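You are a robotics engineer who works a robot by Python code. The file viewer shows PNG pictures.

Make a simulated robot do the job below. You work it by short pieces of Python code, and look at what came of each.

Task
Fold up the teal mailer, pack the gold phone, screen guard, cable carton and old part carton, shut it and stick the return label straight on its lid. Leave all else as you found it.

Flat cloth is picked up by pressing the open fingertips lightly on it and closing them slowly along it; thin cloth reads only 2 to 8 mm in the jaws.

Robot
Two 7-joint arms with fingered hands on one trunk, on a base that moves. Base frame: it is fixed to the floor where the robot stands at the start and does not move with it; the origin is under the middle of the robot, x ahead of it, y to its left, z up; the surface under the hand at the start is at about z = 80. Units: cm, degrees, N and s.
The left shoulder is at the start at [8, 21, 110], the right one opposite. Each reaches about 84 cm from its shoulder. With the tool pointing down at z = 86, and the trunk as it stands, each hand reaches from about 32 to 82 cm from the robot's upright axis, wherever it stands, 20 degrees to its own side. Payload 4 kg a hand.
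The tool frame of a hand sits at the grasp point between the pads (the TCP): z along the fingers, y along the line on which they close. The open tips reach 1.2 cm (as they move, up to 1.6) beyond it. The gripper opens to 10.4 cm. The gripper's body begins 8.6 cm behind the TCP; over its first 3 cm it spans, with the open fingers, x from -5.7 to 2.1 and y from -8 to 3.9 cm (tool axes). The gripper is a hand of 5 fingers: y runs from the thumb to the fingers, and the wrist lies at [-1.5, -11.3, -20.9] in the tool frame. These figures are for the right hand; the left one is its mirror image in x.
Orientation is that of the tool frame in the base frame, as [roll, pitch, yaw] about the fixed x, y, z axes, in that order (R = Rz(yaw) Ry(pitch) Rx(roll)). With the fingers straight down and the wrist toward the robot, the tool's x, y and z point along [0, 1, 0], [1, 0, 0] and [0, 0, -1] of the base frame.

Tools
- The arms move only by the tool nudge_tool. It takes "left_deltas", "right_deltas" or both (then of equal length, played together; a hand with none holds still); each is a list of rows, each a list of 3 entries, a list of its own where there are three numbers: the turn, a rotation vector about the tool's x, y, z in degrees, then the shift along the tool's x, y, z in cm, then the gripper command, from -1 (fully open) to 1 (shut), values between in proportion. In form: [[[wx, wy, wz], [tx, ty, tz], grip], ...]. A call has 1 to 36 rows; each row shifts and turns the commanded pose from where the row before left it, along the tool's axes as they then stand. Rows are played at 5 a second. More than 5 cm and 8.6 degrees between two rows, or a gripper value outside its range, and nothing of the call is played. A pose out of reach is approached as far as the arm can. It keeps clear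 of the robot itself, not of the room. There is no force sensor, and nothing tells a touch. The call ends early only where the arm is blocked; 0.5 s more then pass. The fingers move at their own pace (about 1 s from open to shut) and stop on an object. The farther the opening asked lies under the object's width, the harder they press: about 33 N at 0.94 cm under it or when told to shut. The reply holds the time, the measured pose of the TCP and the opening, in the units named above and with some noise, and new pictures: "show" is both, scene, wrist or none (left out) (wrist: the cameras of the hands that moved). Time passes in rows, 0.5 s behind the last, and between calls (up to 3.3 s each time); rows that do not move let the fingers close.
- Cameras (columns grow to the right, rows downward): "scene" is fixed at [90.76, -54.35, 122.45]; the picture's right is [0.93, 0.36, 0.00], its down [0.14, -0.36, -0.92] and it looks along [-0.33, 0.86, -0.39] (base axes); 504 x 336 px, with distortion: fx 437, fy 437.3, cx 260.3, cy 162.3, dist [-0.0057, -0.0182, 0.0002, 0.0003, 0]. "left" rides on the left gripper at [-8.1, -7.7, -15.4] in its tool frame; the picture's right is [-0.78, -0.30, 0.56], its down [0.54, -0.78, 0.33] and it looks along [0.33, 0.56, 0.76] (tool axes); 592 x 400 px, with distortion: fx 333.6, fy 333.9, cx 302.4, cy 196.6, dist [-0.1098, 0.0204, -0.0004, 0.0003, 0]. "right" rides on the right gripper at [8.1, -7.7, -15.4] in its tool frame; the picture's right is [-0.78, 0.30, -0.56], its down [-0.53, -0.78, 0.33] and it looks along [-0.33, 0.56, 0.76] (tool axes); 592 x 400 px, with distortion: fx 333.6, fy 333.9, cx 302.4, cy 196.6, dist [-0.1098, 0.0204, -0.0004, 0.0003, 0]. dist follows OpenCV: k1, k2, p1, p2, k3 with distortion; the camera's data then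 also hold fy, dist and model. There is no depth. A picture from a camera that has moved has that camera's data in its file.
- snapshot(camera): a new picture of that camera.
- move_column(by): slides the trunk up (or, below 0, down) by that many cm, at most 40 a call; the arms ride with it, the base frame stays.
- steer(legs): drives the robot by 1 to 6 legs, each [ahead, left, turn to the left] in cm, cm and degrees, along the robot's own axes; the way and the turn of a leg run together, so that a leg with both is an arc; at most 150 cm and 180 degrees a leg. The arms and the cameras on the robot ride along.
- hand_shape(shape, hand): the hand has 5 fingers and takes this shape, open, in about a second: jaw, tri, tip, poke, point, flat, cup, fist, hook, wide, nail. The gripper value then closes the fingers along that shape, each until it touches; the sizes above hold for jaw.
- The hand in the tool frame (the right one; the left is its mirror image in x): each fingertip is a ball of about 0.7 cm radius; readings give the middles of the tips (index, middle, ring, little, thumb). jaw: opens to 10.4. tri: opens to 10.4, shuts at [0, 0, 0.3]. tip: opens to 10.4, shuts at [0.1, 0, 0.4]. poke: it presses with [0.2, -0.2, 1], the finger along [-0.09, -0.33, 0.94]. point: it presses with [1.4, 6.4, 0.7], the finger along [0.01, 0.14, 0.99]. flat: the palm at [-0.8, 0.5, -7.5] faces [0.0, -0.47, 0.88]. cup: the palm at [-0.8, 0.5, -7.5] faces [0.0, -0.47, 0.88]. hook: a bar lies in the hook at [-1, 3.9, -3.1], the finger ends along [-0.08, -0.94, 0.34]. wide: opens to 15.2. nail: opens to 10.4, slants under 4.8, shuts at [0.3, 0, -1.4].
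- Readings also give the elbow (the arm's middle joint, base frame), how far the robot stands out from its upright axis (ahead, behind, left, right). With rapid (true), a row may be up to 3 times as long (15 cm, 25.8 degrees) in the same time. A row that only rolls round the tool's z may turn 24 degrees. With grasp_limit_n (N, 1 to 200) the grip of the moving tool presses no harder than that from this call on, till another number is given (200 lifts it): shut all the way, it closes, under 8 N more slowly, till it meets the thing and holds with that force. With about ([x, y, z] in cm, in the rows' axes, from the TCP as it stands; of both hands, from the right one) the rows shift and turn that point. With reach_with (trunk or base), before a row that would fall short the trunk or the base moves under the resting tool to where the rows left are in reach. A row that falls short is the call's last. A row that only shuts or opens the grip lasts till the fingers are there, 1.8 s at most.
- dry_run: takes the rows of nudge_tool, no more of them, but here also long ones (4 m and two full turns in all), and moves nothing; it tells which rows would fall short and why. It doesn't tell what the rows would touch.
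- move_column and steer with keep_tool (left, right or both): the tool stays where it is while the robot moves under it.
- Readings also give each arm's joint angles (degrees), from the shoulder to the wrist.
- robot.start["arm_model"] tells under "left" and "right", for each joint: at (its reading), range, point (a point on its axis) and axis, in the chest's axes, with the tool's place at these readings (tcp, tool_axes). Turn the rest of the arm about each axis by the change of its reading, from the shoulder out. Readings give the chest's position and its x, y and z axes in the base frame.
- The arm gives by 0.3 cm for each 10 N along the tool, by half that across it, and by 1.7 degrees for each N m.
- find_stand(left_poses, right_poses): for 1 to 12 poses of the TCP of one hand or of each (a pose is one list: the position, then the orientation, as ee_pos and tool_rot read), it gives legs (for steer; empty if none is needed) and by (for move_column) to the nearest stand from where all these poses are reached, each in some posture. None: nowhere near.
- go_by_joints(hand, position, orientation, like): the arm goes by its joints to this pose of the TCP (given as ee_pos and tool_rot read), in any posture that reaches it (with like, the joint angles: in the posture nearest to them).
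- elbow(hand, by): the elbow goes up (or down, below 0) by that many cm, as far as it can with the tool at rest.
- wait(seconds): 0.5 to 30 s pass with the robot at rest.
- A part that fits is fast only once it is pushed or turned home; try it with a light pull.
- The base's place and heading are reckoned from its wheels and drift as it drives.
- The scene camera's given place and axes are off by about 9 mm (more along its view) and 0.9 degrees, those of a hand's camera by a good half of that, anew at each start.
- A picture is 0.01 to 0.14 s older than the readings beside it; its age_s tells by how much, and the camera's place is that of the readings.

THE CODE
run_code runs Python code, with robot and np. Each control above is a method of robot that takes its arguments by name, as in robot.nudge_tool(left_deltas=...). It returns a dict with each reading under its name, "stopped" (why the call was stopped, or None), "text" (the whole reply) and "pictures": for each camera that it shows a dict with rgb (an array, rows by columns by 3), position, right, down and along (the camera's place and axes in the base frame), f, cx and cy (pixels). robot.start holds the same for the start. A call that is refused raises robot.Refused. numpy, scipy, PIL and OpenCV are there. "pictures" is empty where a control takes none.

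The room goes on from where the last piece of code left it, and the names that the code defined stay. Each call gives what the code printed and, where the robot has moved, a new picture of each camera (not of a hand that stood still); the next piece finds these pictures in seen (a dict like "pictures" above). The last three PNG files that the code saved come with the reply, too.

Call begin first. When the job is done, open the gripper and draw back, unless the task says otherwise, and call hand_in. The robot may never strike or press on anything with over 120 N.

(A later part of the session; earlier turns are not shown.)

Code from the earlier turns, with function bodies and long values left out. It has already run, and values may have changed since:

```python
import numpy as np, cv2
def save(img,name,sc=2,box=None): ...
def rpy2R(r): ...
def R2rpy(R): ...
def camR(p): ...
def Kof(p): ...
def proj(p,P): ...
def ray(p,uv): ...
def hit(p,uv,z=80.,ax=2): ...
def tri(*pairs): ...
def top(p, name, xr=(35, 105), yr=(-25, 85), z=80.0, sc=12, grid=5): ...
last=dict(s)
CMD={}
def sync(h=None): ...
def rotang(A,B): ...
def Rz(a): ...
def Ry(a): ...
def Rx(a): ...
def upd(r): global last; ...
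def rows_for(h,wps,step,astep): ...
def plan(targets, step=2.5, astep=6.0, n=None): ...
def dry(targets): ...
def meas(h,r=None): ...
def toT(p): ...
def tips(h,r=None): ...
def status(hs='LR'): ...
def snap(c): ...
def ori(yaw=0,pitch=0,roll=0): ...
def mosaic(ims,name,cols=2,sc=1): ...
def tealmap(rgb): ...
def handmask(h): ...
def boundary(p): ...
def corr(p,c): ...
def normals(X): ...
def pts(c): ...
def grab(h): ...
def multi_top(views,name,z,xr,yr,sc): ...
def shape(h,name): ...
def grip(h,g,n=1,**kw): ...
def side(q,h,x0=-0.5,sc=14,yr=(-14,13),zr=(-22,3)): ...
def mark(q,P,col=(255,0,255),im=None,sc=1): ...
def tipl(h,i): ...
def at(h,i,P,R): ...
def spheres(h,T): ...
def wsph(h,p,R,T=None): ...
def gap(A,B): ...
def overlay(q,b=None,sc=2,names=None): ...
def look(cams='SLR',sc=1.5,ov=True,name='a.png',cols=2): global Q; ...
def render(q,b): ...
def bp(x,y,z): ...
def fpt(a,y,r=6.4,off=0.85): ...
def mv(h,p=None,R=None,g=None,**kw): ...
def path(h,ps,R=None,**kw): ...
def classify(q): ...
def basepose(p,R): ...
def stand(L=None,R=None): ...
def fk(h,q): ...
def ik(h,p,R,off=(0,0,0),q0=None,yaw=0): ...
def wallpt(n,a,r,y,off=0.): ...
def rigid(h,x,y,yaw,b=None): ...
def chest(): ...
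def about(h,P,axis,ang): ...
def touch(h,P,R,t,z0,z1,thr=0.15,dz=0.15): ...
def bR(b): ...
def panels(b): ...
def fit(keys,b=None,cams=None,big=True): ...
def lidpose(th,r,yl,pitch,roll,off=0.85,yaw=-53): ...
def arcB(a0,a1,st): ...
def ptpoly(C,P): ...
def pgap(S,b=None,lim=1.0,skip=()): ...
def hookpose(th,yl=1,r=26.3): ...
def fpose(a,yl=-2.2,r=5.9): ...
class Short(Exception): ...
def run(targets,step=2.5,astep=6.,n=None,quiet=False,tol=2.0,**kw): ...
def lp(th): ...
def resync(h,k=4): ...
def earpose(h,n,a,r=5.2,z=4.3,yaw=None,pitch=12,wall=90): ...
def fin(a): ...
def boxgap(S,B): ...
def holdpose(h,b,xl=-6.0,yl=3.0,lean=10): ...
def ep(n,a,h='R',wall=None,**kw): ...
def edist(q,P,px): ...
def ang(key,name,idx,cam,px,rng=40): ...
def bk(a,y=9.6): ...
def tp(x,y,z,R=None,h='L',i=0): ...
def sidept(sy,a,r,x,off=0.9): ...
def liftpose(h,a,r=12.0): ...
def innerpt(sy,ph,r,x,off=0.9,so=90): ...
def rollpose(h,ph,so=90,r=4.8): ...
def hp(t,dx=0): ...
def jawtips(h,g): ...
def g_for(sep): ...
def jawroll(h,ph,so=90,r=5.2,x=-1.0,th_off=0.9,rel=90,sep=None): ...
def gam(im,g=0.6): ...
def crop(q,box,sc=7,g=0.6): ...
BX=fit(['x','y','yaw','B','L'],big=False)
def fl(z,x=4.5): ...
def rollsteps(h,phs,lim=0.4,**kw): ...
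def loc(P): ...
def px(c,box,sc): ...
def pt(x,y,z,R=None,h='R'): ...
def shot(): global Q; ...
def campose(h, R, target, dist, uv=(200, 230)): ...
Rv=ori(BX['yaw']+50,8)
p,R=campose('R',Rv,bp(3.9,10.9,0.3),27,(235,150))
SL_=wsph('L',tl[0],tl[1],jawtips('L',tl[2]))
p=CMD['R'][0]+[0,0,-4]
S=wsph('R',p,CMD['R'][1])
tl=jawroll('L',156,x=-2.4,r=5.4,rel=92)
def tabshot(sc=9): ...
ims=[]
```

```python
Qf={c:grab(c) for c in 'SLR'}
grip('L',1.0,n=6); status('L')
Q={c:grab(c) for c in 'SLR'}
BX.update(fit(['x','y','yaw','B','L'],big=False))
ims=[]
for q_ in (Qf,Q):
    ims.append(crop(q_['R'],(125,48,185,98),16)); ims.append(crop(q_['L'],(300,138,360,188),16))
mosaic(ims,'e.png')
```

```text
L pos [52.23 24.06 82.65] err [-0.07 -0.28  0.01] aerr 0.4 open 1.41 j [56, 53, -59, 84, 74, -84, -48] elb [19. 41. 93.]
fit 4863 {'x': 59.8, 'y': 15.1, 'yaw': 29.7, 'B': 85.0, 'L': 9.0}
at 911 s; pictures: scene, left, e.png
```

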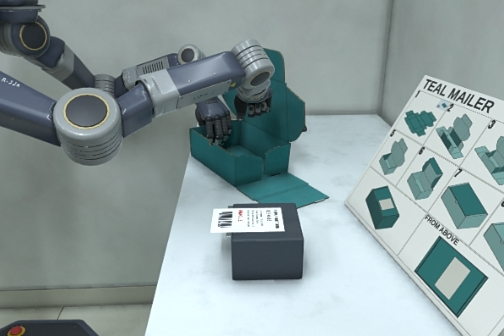

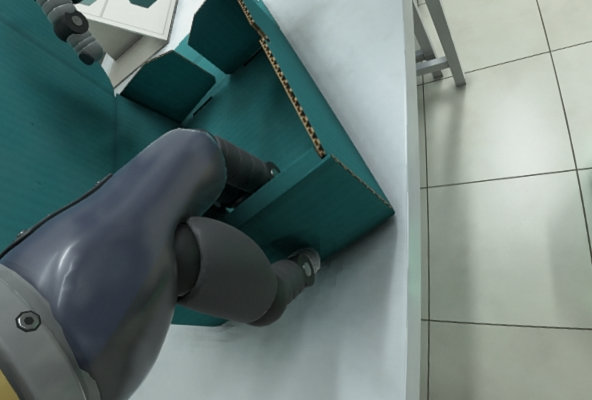

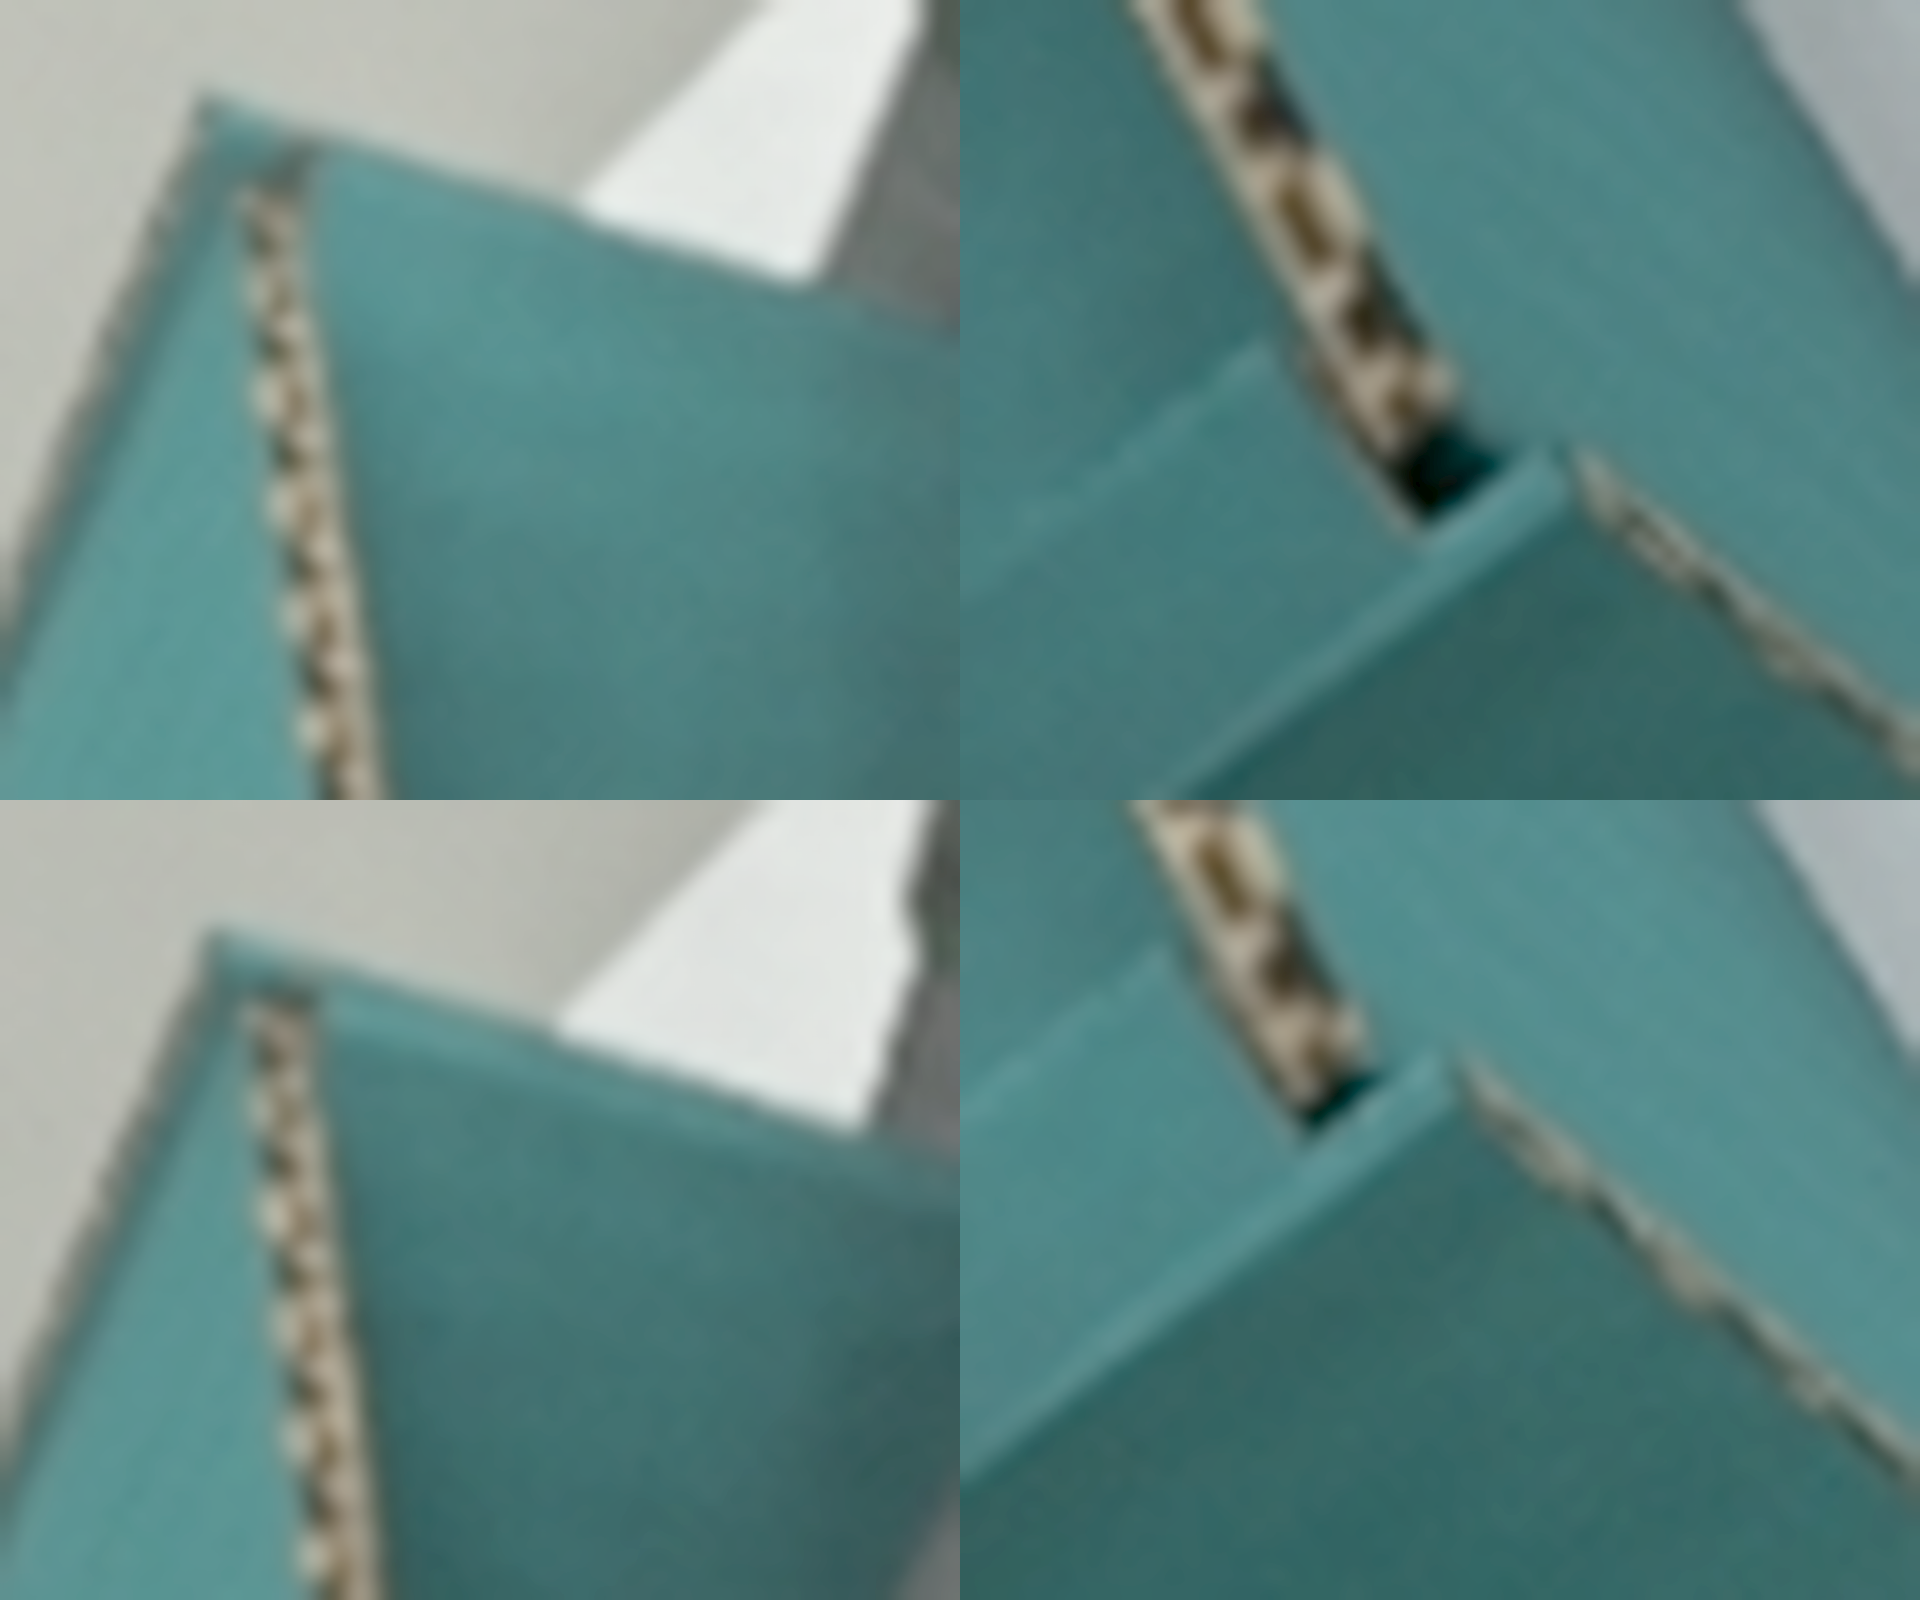

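```python
grip('L',0.1,n=2)
mv('L',CMD['L'][0]+np.array([-0.3,-0.3,8.5]),step=1.5,quiet=True)
look('SLR',1.5,ov=False)
BX.update(PL=58,IL=100)
BX.update(fit(['x','y','yaw','B','L'],b=dict(BX,B=88,L=6),big=True))
def presspose(h,z,y=11.0,x=-1.5,g=-0.3,rel=90):
    sy=1 if h=='L' else -1; R=ori(BX['yaw']-sy*rel,0); T=jawtips(h,g); t=(T[0]+T[1])/2
    return (bp(x,sy*y,z)-R@t,R,g)
for x in (-1.5,-2.5):
  for z in (9.5,7.2):
    t=presspose('L',z,x=x); S=wsph('L',t[0],t[1],jawtips('L',t[2])); print(x,z,pgap(S,lim=1.5,skip=('PL','IL','SL')),ik('L',t[0],t[1]))
print(jawtips('L',-0.3))
look('SLR',1.5,name='b.png')
```

```text
fit 5648 {'x': 59.6, 'y': 15.2, 'yaw': 30.1, 'B': 88.7, 'L': 3.8}
-1.5 9.5 {'DL': (0.4, 'palm')} (0.0, [59, 59, -53, 87, 81, -93, -43], [21.0, 43.0, 96.0], [46.0, 38.0, 111.0])
-1.5 7.2 {'FL': (-0.2, 'ix5'), 'BL': (0.5, 'rg5'), 'DL': (0.2, 'palm')} (0.0, [59, 57, -55, 87, 79, -91, -46], [20.0, 43.0, 94.0], [46.0, 38.0, 109.0])
-2.5 9.5 {'DL': (1.3, 'palm')} (0.0, [60, 58, -54, 90, 81, -93, -42], [20.0, 43.0, 95.0], [45.0, 37.0, 111.0])
-2.5 7.2 {'FL': (-0.5, 'ix5'), 'BL': (0.9, 'rg5'), 'DL': (1.1, 'palm')} (0.0, [60, 56, -56, 89, 79, -91, -44], [20.0, 43.0, 94.0], [45.0, 37.0, 109.0])
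[[-0.57  3.91  0.39]
 [ 1.09  3.99  0.33]
 [ 2.88  3.93  0.15]
 [ 4.32  3.92 -1.18]
 [-0.03 -4.05  0.28]]
at 914 s; pictures: scene, left, a.png, b.png
```

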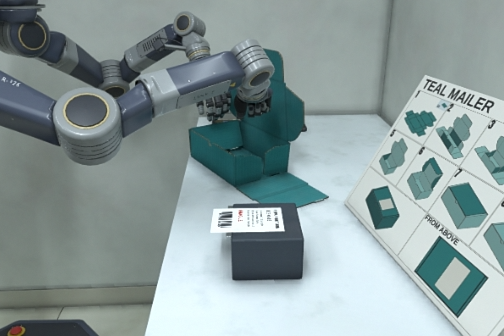

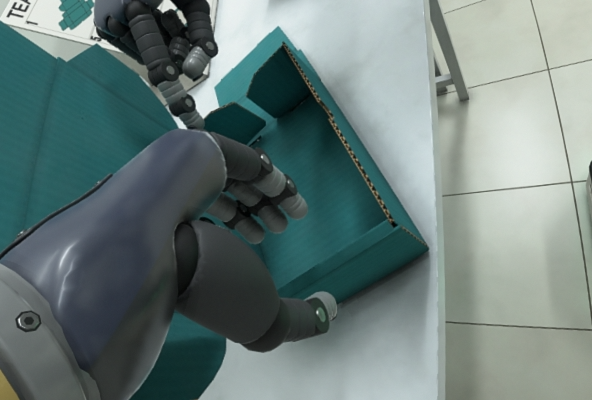

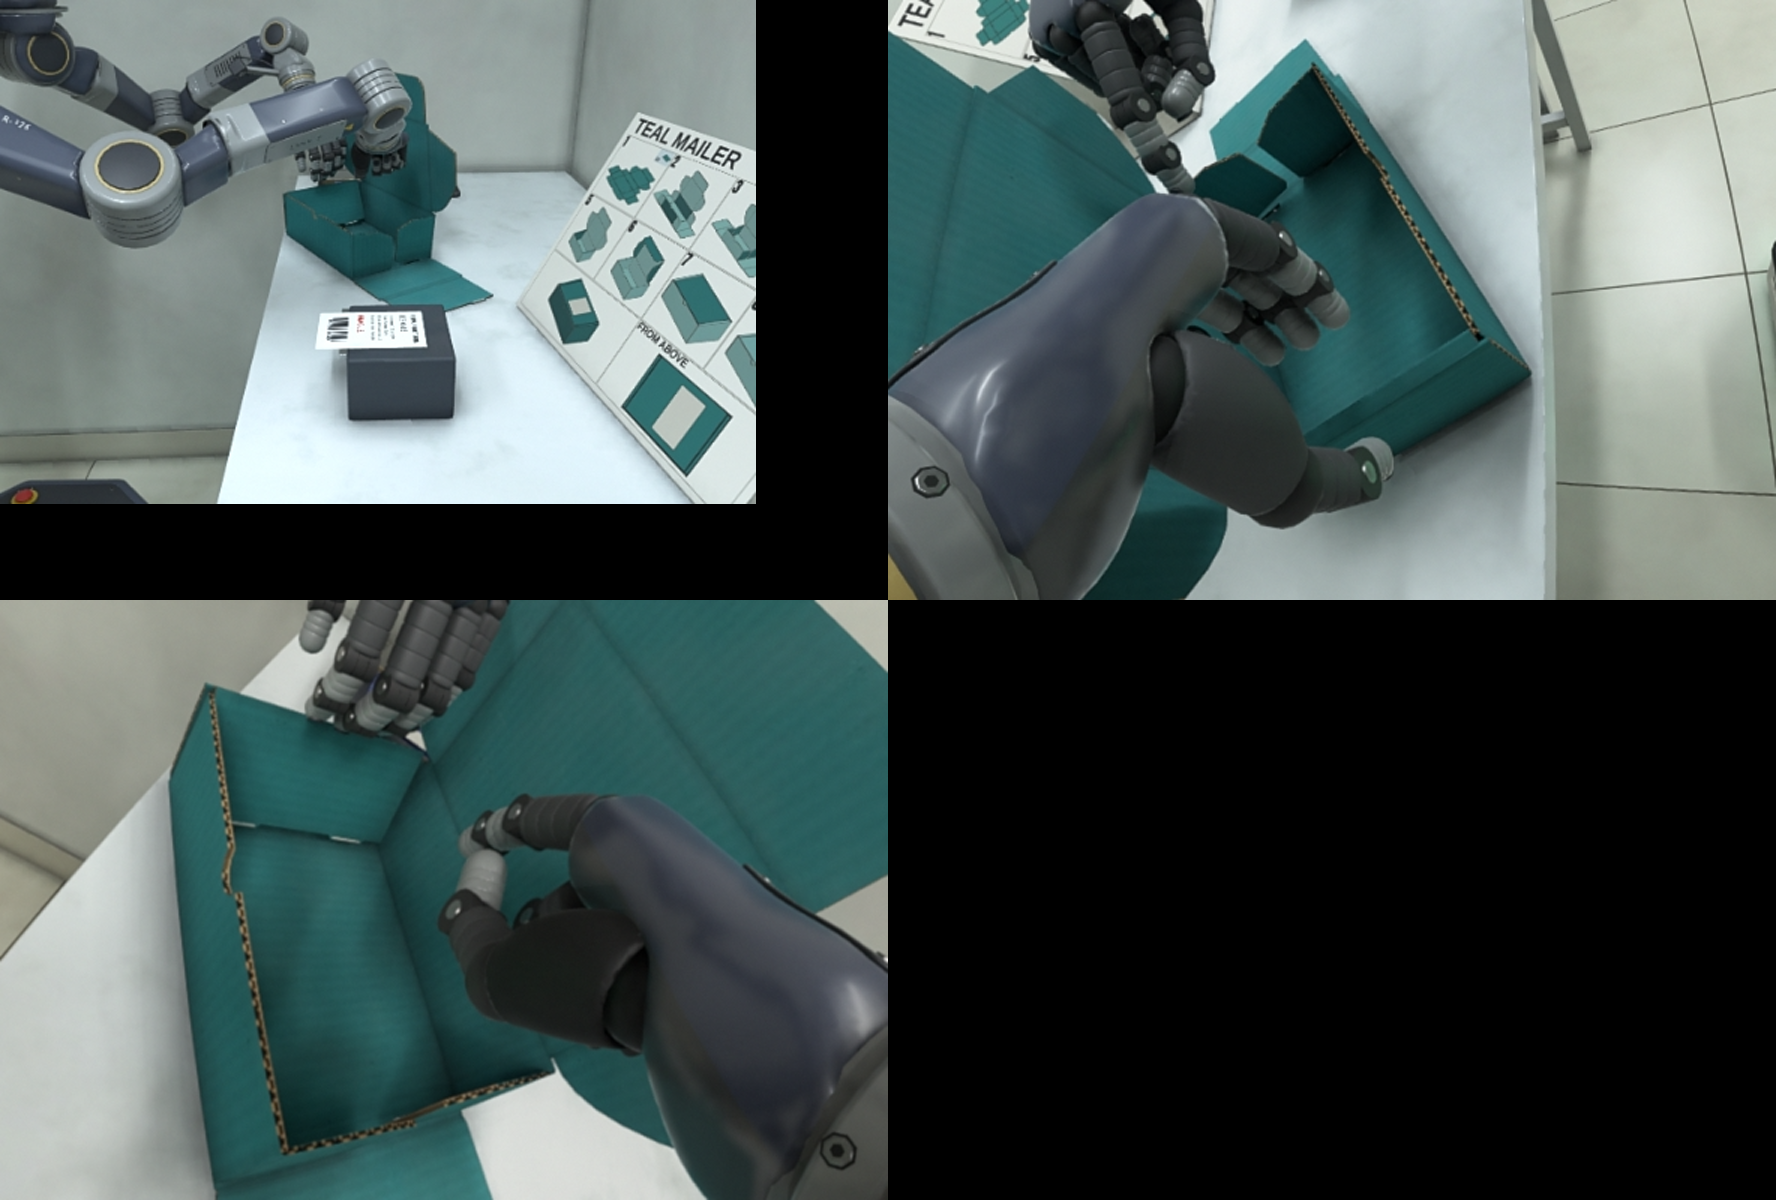

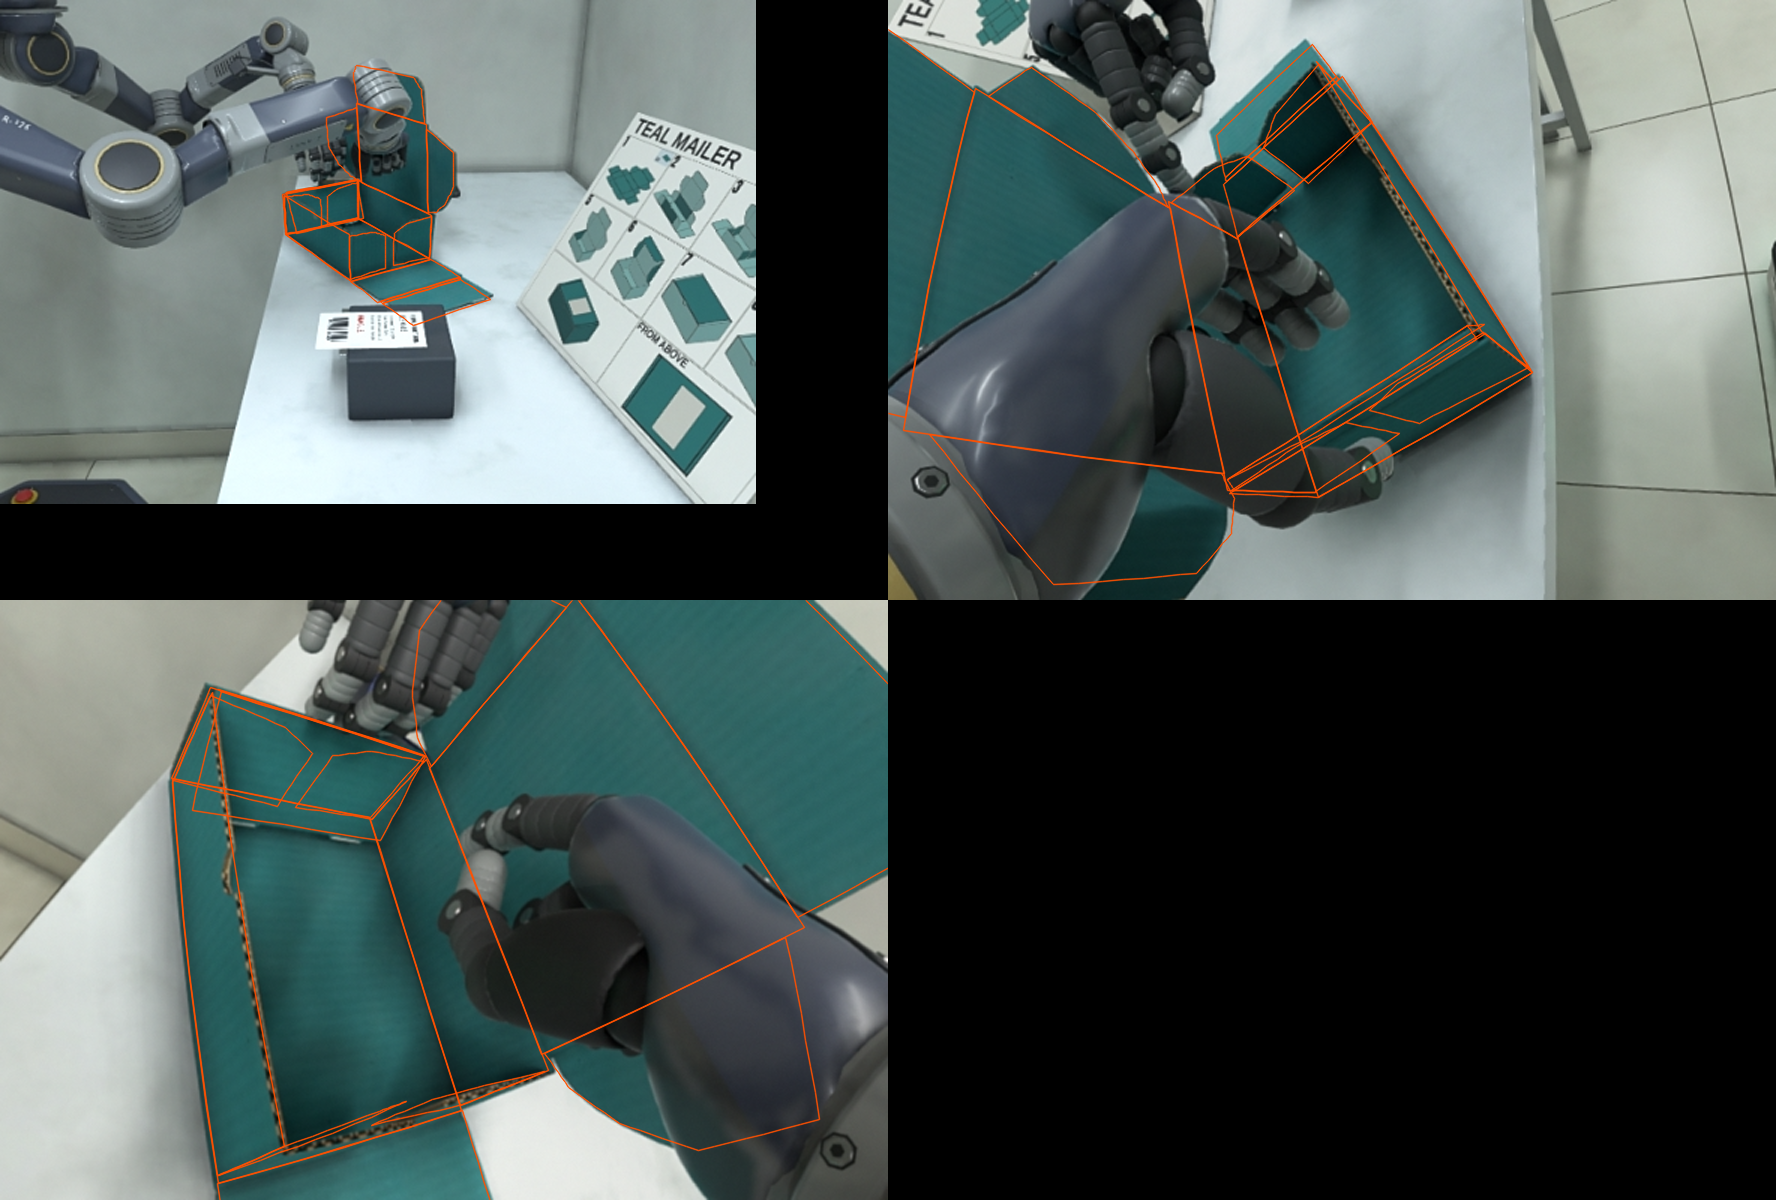

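```python
mosaic([crop(Q['R'],(125,45,185,95),16),crop(Q['L'],(365,195,425,245),16)],'f.png')
```

```text
at 914 s; pictures: f.png
```

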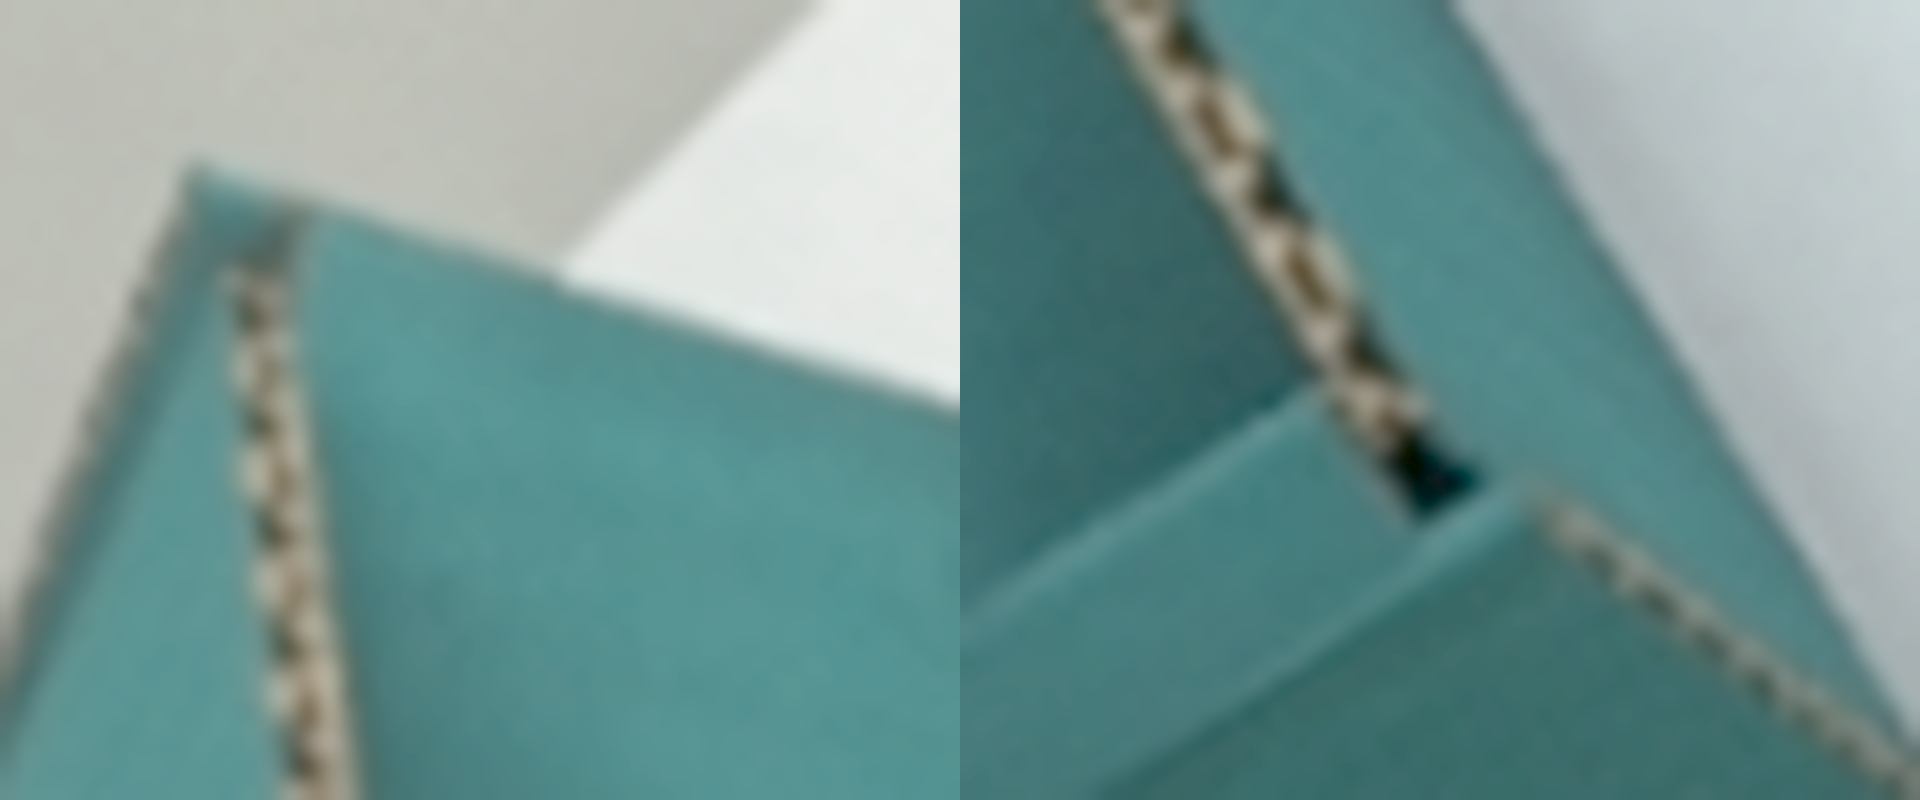

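View /workdir/runs/start0/f.png

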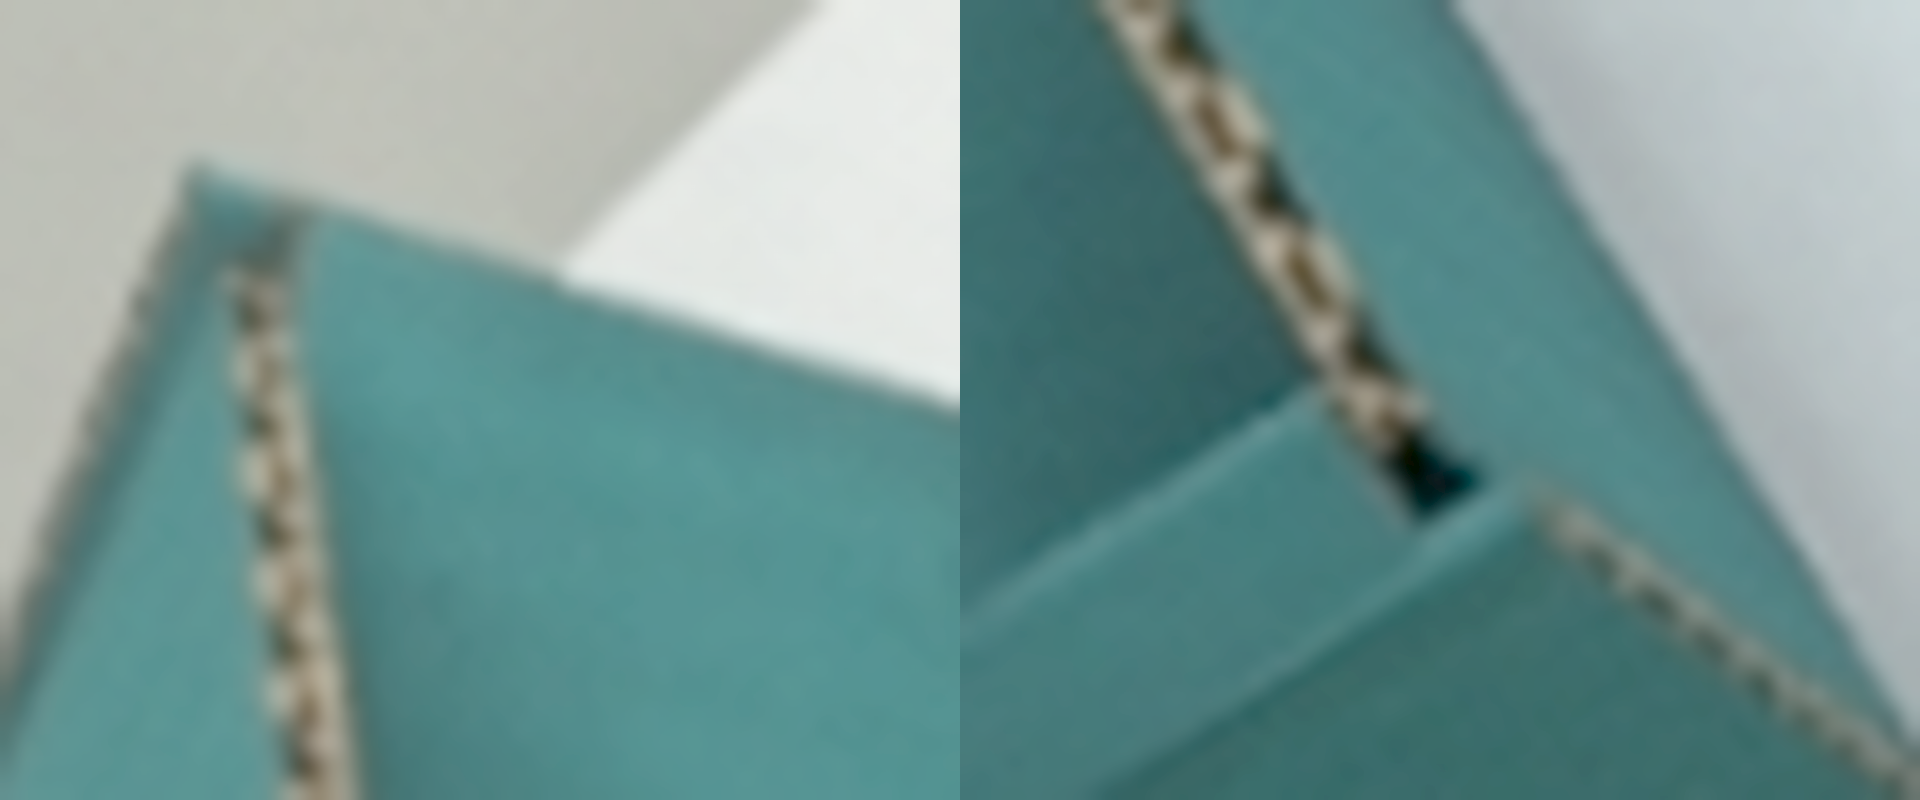

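```python
for n,a,b in (('spine inner top',(312,207),(1320-960,382)),('outer wall corner',(195,165),(1530-960,485)),('front wall corner',(235,265),(1430-960,425))):
    X,e=tri((Q['R'],px(a,(125,45),16)),(Q['L'],px(b,(365,195),16))); print(n,loc(X),e)
    if n.startswith('spine'): ys=loc(X)[1]
ims=[]
def wallshot():
    q=grab('R'); u=proj(q,bp(0,10.9,3.5))[0].astype(int); ims.append(crop(q,(max(u[0]-90,0),max(u[1]-75,0),max(u[0]-90,0)+170,max(u[1]-75,0)+130),4))
t=presspose('L',10,y=ys,x=-2.2); mv('L',*t,quiet=True); wallshot()
for z in (8.6,8.1,7.7):
    mv('L',*presspose('L',z,y=ys-0.1,x=-2.2),step=0.4); print(loc(tips('L')[:3]).tolist()); wallshot()
mosaic(ims,'g.png')
```

```text
spine inner top [-7.23 11.12  7.92] [0.11, 0.11]
outer wall corner [-7.64 11.74  7.5 ] [0.1, 0.1]
front wall corner [-7.42 11.25  7.34] [0.1, 0.1]
L pos [49.94 26.54 89.11] err [-0.05 -0.33  0.  ] aerr 0.6 open 6.86 j [60, 58, -55, 90, 79, -92, -42] elb [18. 43. 95.]
[[-3.26, 10.55, 8.53], [-1.63, 10.6, 8.56], [0.09, 10.59, 8.92]]
L pos [50.02 26.48 88.62] err [ 0.02 -0.38  0.01] aerr 0.2 open 6.83 j [60, 57, -55, 90, 79, -91, -43] elb [18. 43. 95.]
[[-3.26, 10.48, 8.08], [-1.6, 10.52, 8.11], [0.12, 10.5, 8.47]]
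L pos [50.04 26.56 88.18] err [ 0.04 -0.31 -0.03] aerr 0.4 open 6.91 j [60, 57, -56, 90, 78, -91, -44] elb [18. 43. 95.]
[[-3.16, 10.6, 7.61], [-1.54, 10.57, 7.66], [0.18, 10.55, 8.02]]
at 917 s; pictures: scene, left, g.png
```

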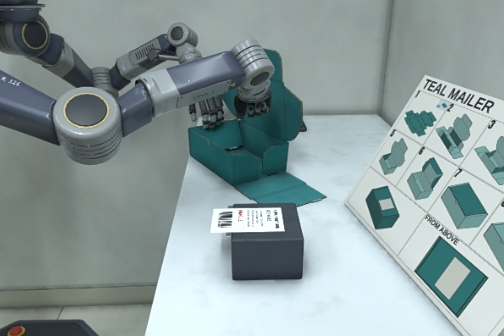

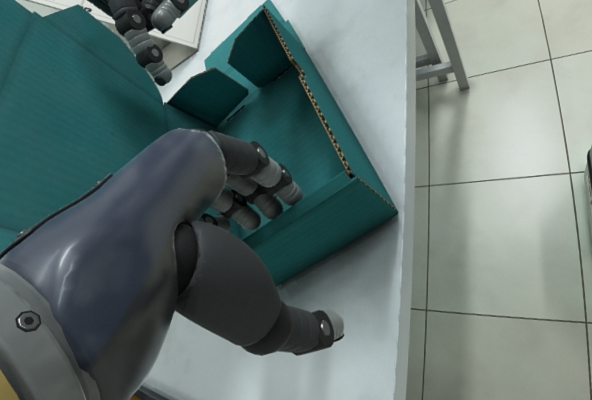

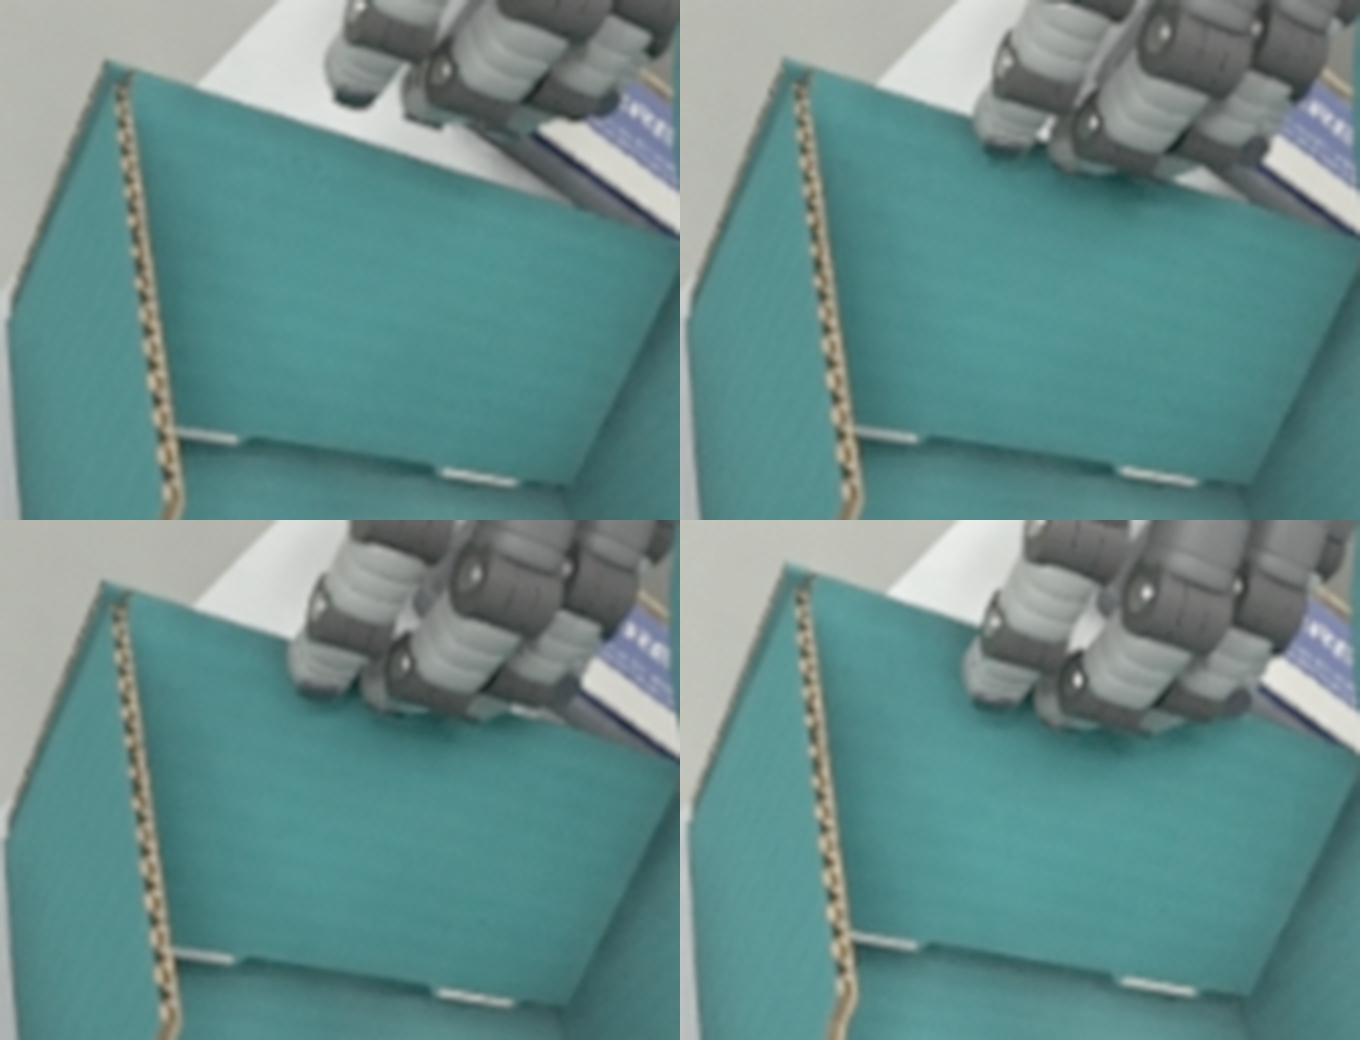

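```python
mv('L',CMD['L'][0]+[0,0,2.6],step=1,quiet=True)
look('SLR',1.5,ov=False)
BX.update(fit(['x','y','yaw','B','L'],big=False))
uR=proj(Q['R'],bp(-7.2,11.2,7.8))[0].astype(int); uL=proj(Q['L'],bp(-7.2,11.2,7.8))[0].astype(int)
bR_=(uR[0]-25,uR[1]-20,uR[0]+35,uR[1]+30); bL_=(uL[0]-25,uL[1]-20,uL[0]+35,uL[1]+30); print(bR_,bL_)
mosaic([crop(Q['R'],bR_,16),crop(Q['L'],bL_,16)],'f.png')
```

```text
fit 4883 {'x': 59.4, 'y': 15.6, 'yaw': 29.3, 'B': 88.1, 'L': 4.4}
(np.int64(119), np.int64(34), np.int64(179), np.int64(84)) (np.int64(336), np.int64(167), np.int64(396), np.int64(217))
at 918 s; pictures: scene, left, a.png, f.png
```

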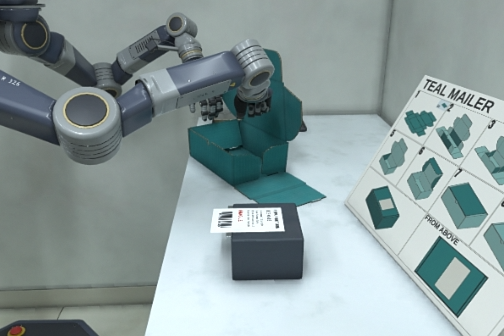

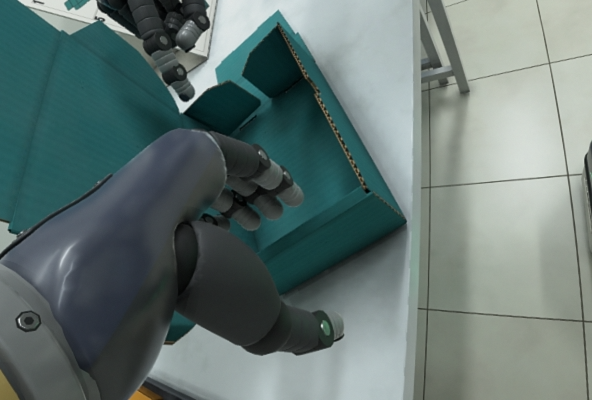

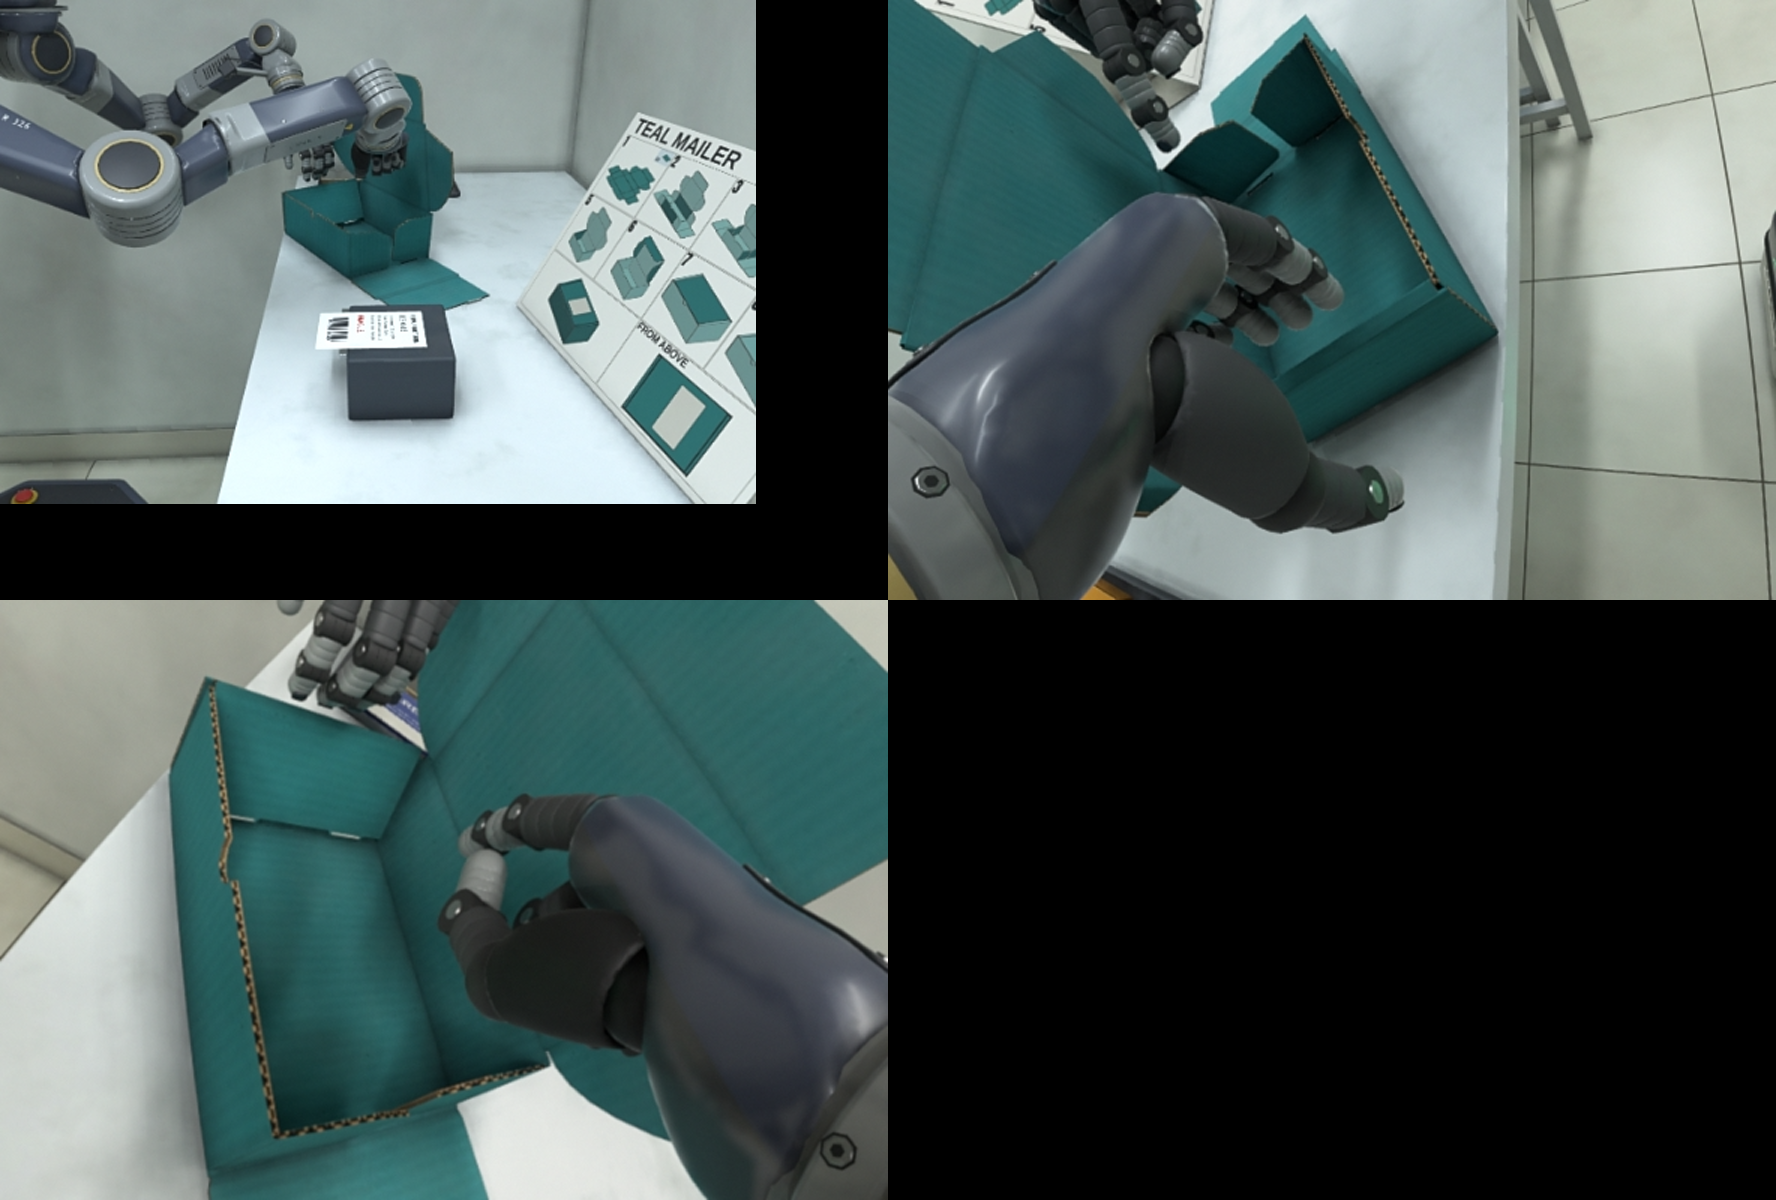

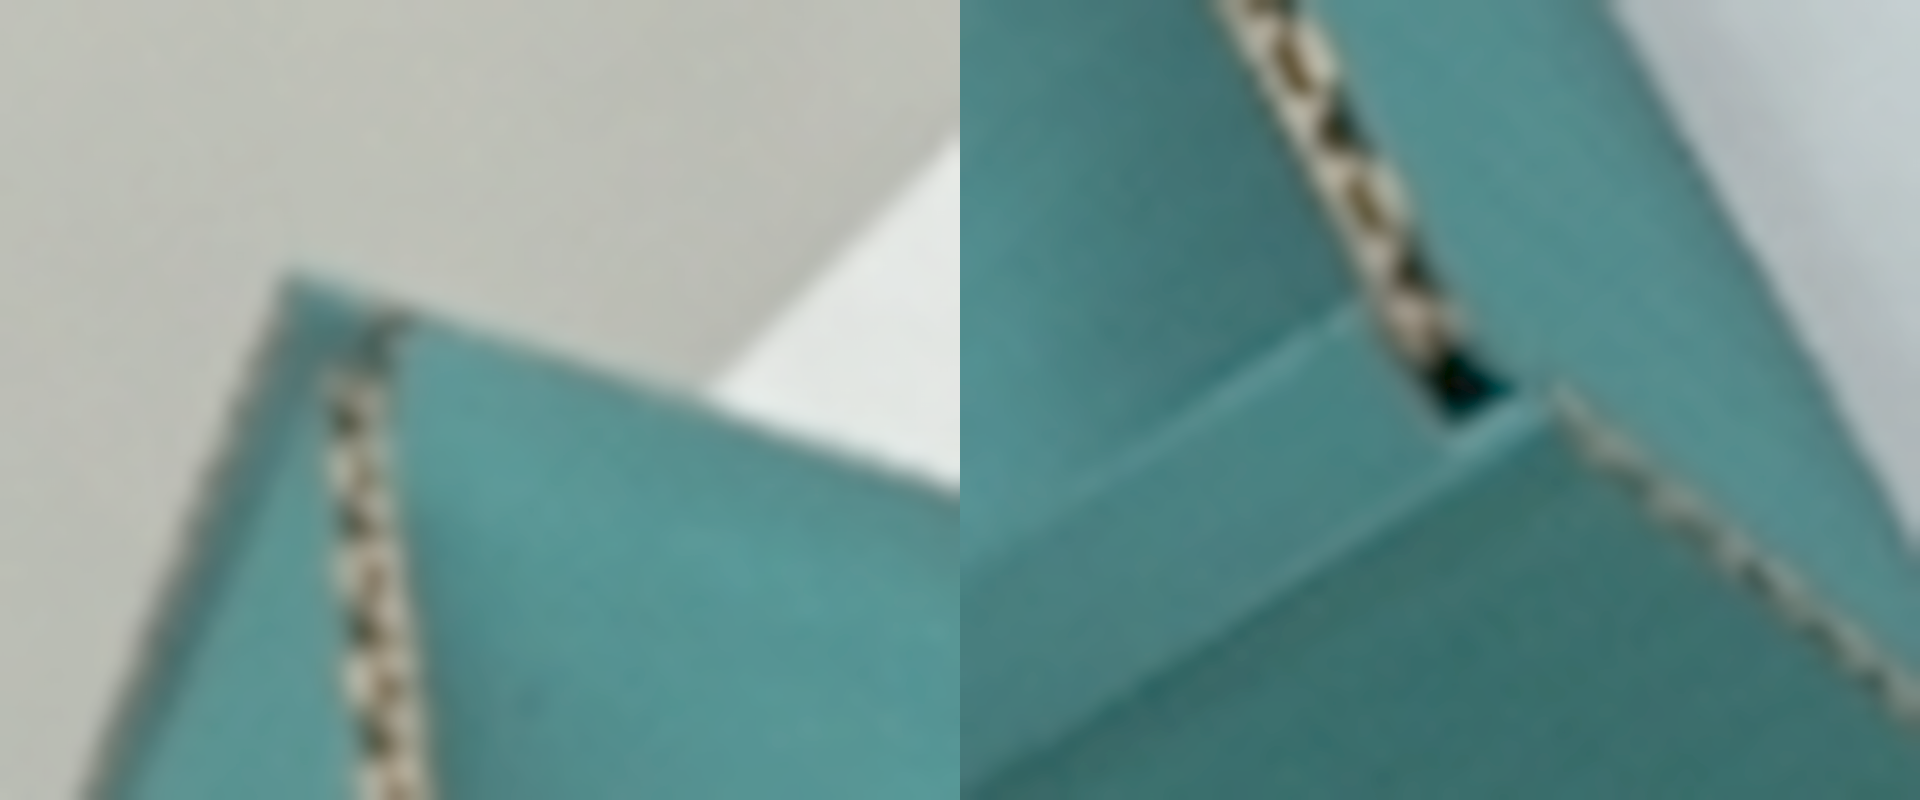

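```python
X,e=tri((Q['R'],px((412,315),bR_,16)),(Q['L'],px((1360-960,297),bL_,16))); print(loc(X),e); ys=loc(X)[1]
ims=[]
dy=0.45
mv('L',*presspose('L',9.2,y=ys+dy,x=-2.2),quiet=True)
m=loc(tips('L')[:2]).mean(0); print(m); dy+=ys+0.03-m[1]
for z in (8.6,8.2,7.8,7.4):
    mv('L',*presspose('L',z,y=ys+dy,x=-2.2),step=0.4); print(loc(tips('L')[:3]).tolist()); wallshot()
mosaic(ims,'g.png')
```

```text
[-7.25 11.14  7.96] [0.02, 0.02]
[-2.38 11.21  9.09]
L pos [49.71 27.58 89.14] err [ 0.07 -0.36  0.03] aerr 0.5 open 6.87 j [61, 58, -54, 89, 80, -93, -45] elb [18. 43. 95.]
[[-3.14, 11.07, 8.57], [-1.43, 11.18, 8.61], [0.2, 11.03, 8.98]]
L pos [49.67 27.61 89.02] err [ 0.03 -0.33  0.31] aerr 0.7 open 6.89 j [61, 58, -55, 89, 80, -92, -45] elb [18. 43. 95.]
[[-3.15, 11.11, 8.48], [-1.44, 11.22, 8.53], [0.19, 11.08, 8.9]]
L pos [49.76 27.63 89.1 ] err [ 0.12 -0.3   0.79] aerr 1.1 open 6.9 j [61, 58, -55, 89, 80, -92, -46] elb [18. 44. 95.]
[[-3.08, 11.09, 8.6], [-1.42, 11.03, 8.62], [0.25, 11.05, 9.04]]
L pos [49.78 27.54 88.94] err [ 0.14 -0.4   1.03] aerr 1.8 open 6.79 j [62, 57, -55, 89, 80, -91, -46] elb [17. 43. 95.]
[[-3.1, 10.98, 8.5], [-1.41, 11.05, 8.65], [0.24, 10.96, 8.93]]
at 922 s; pictures: scene, left, g.png
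```

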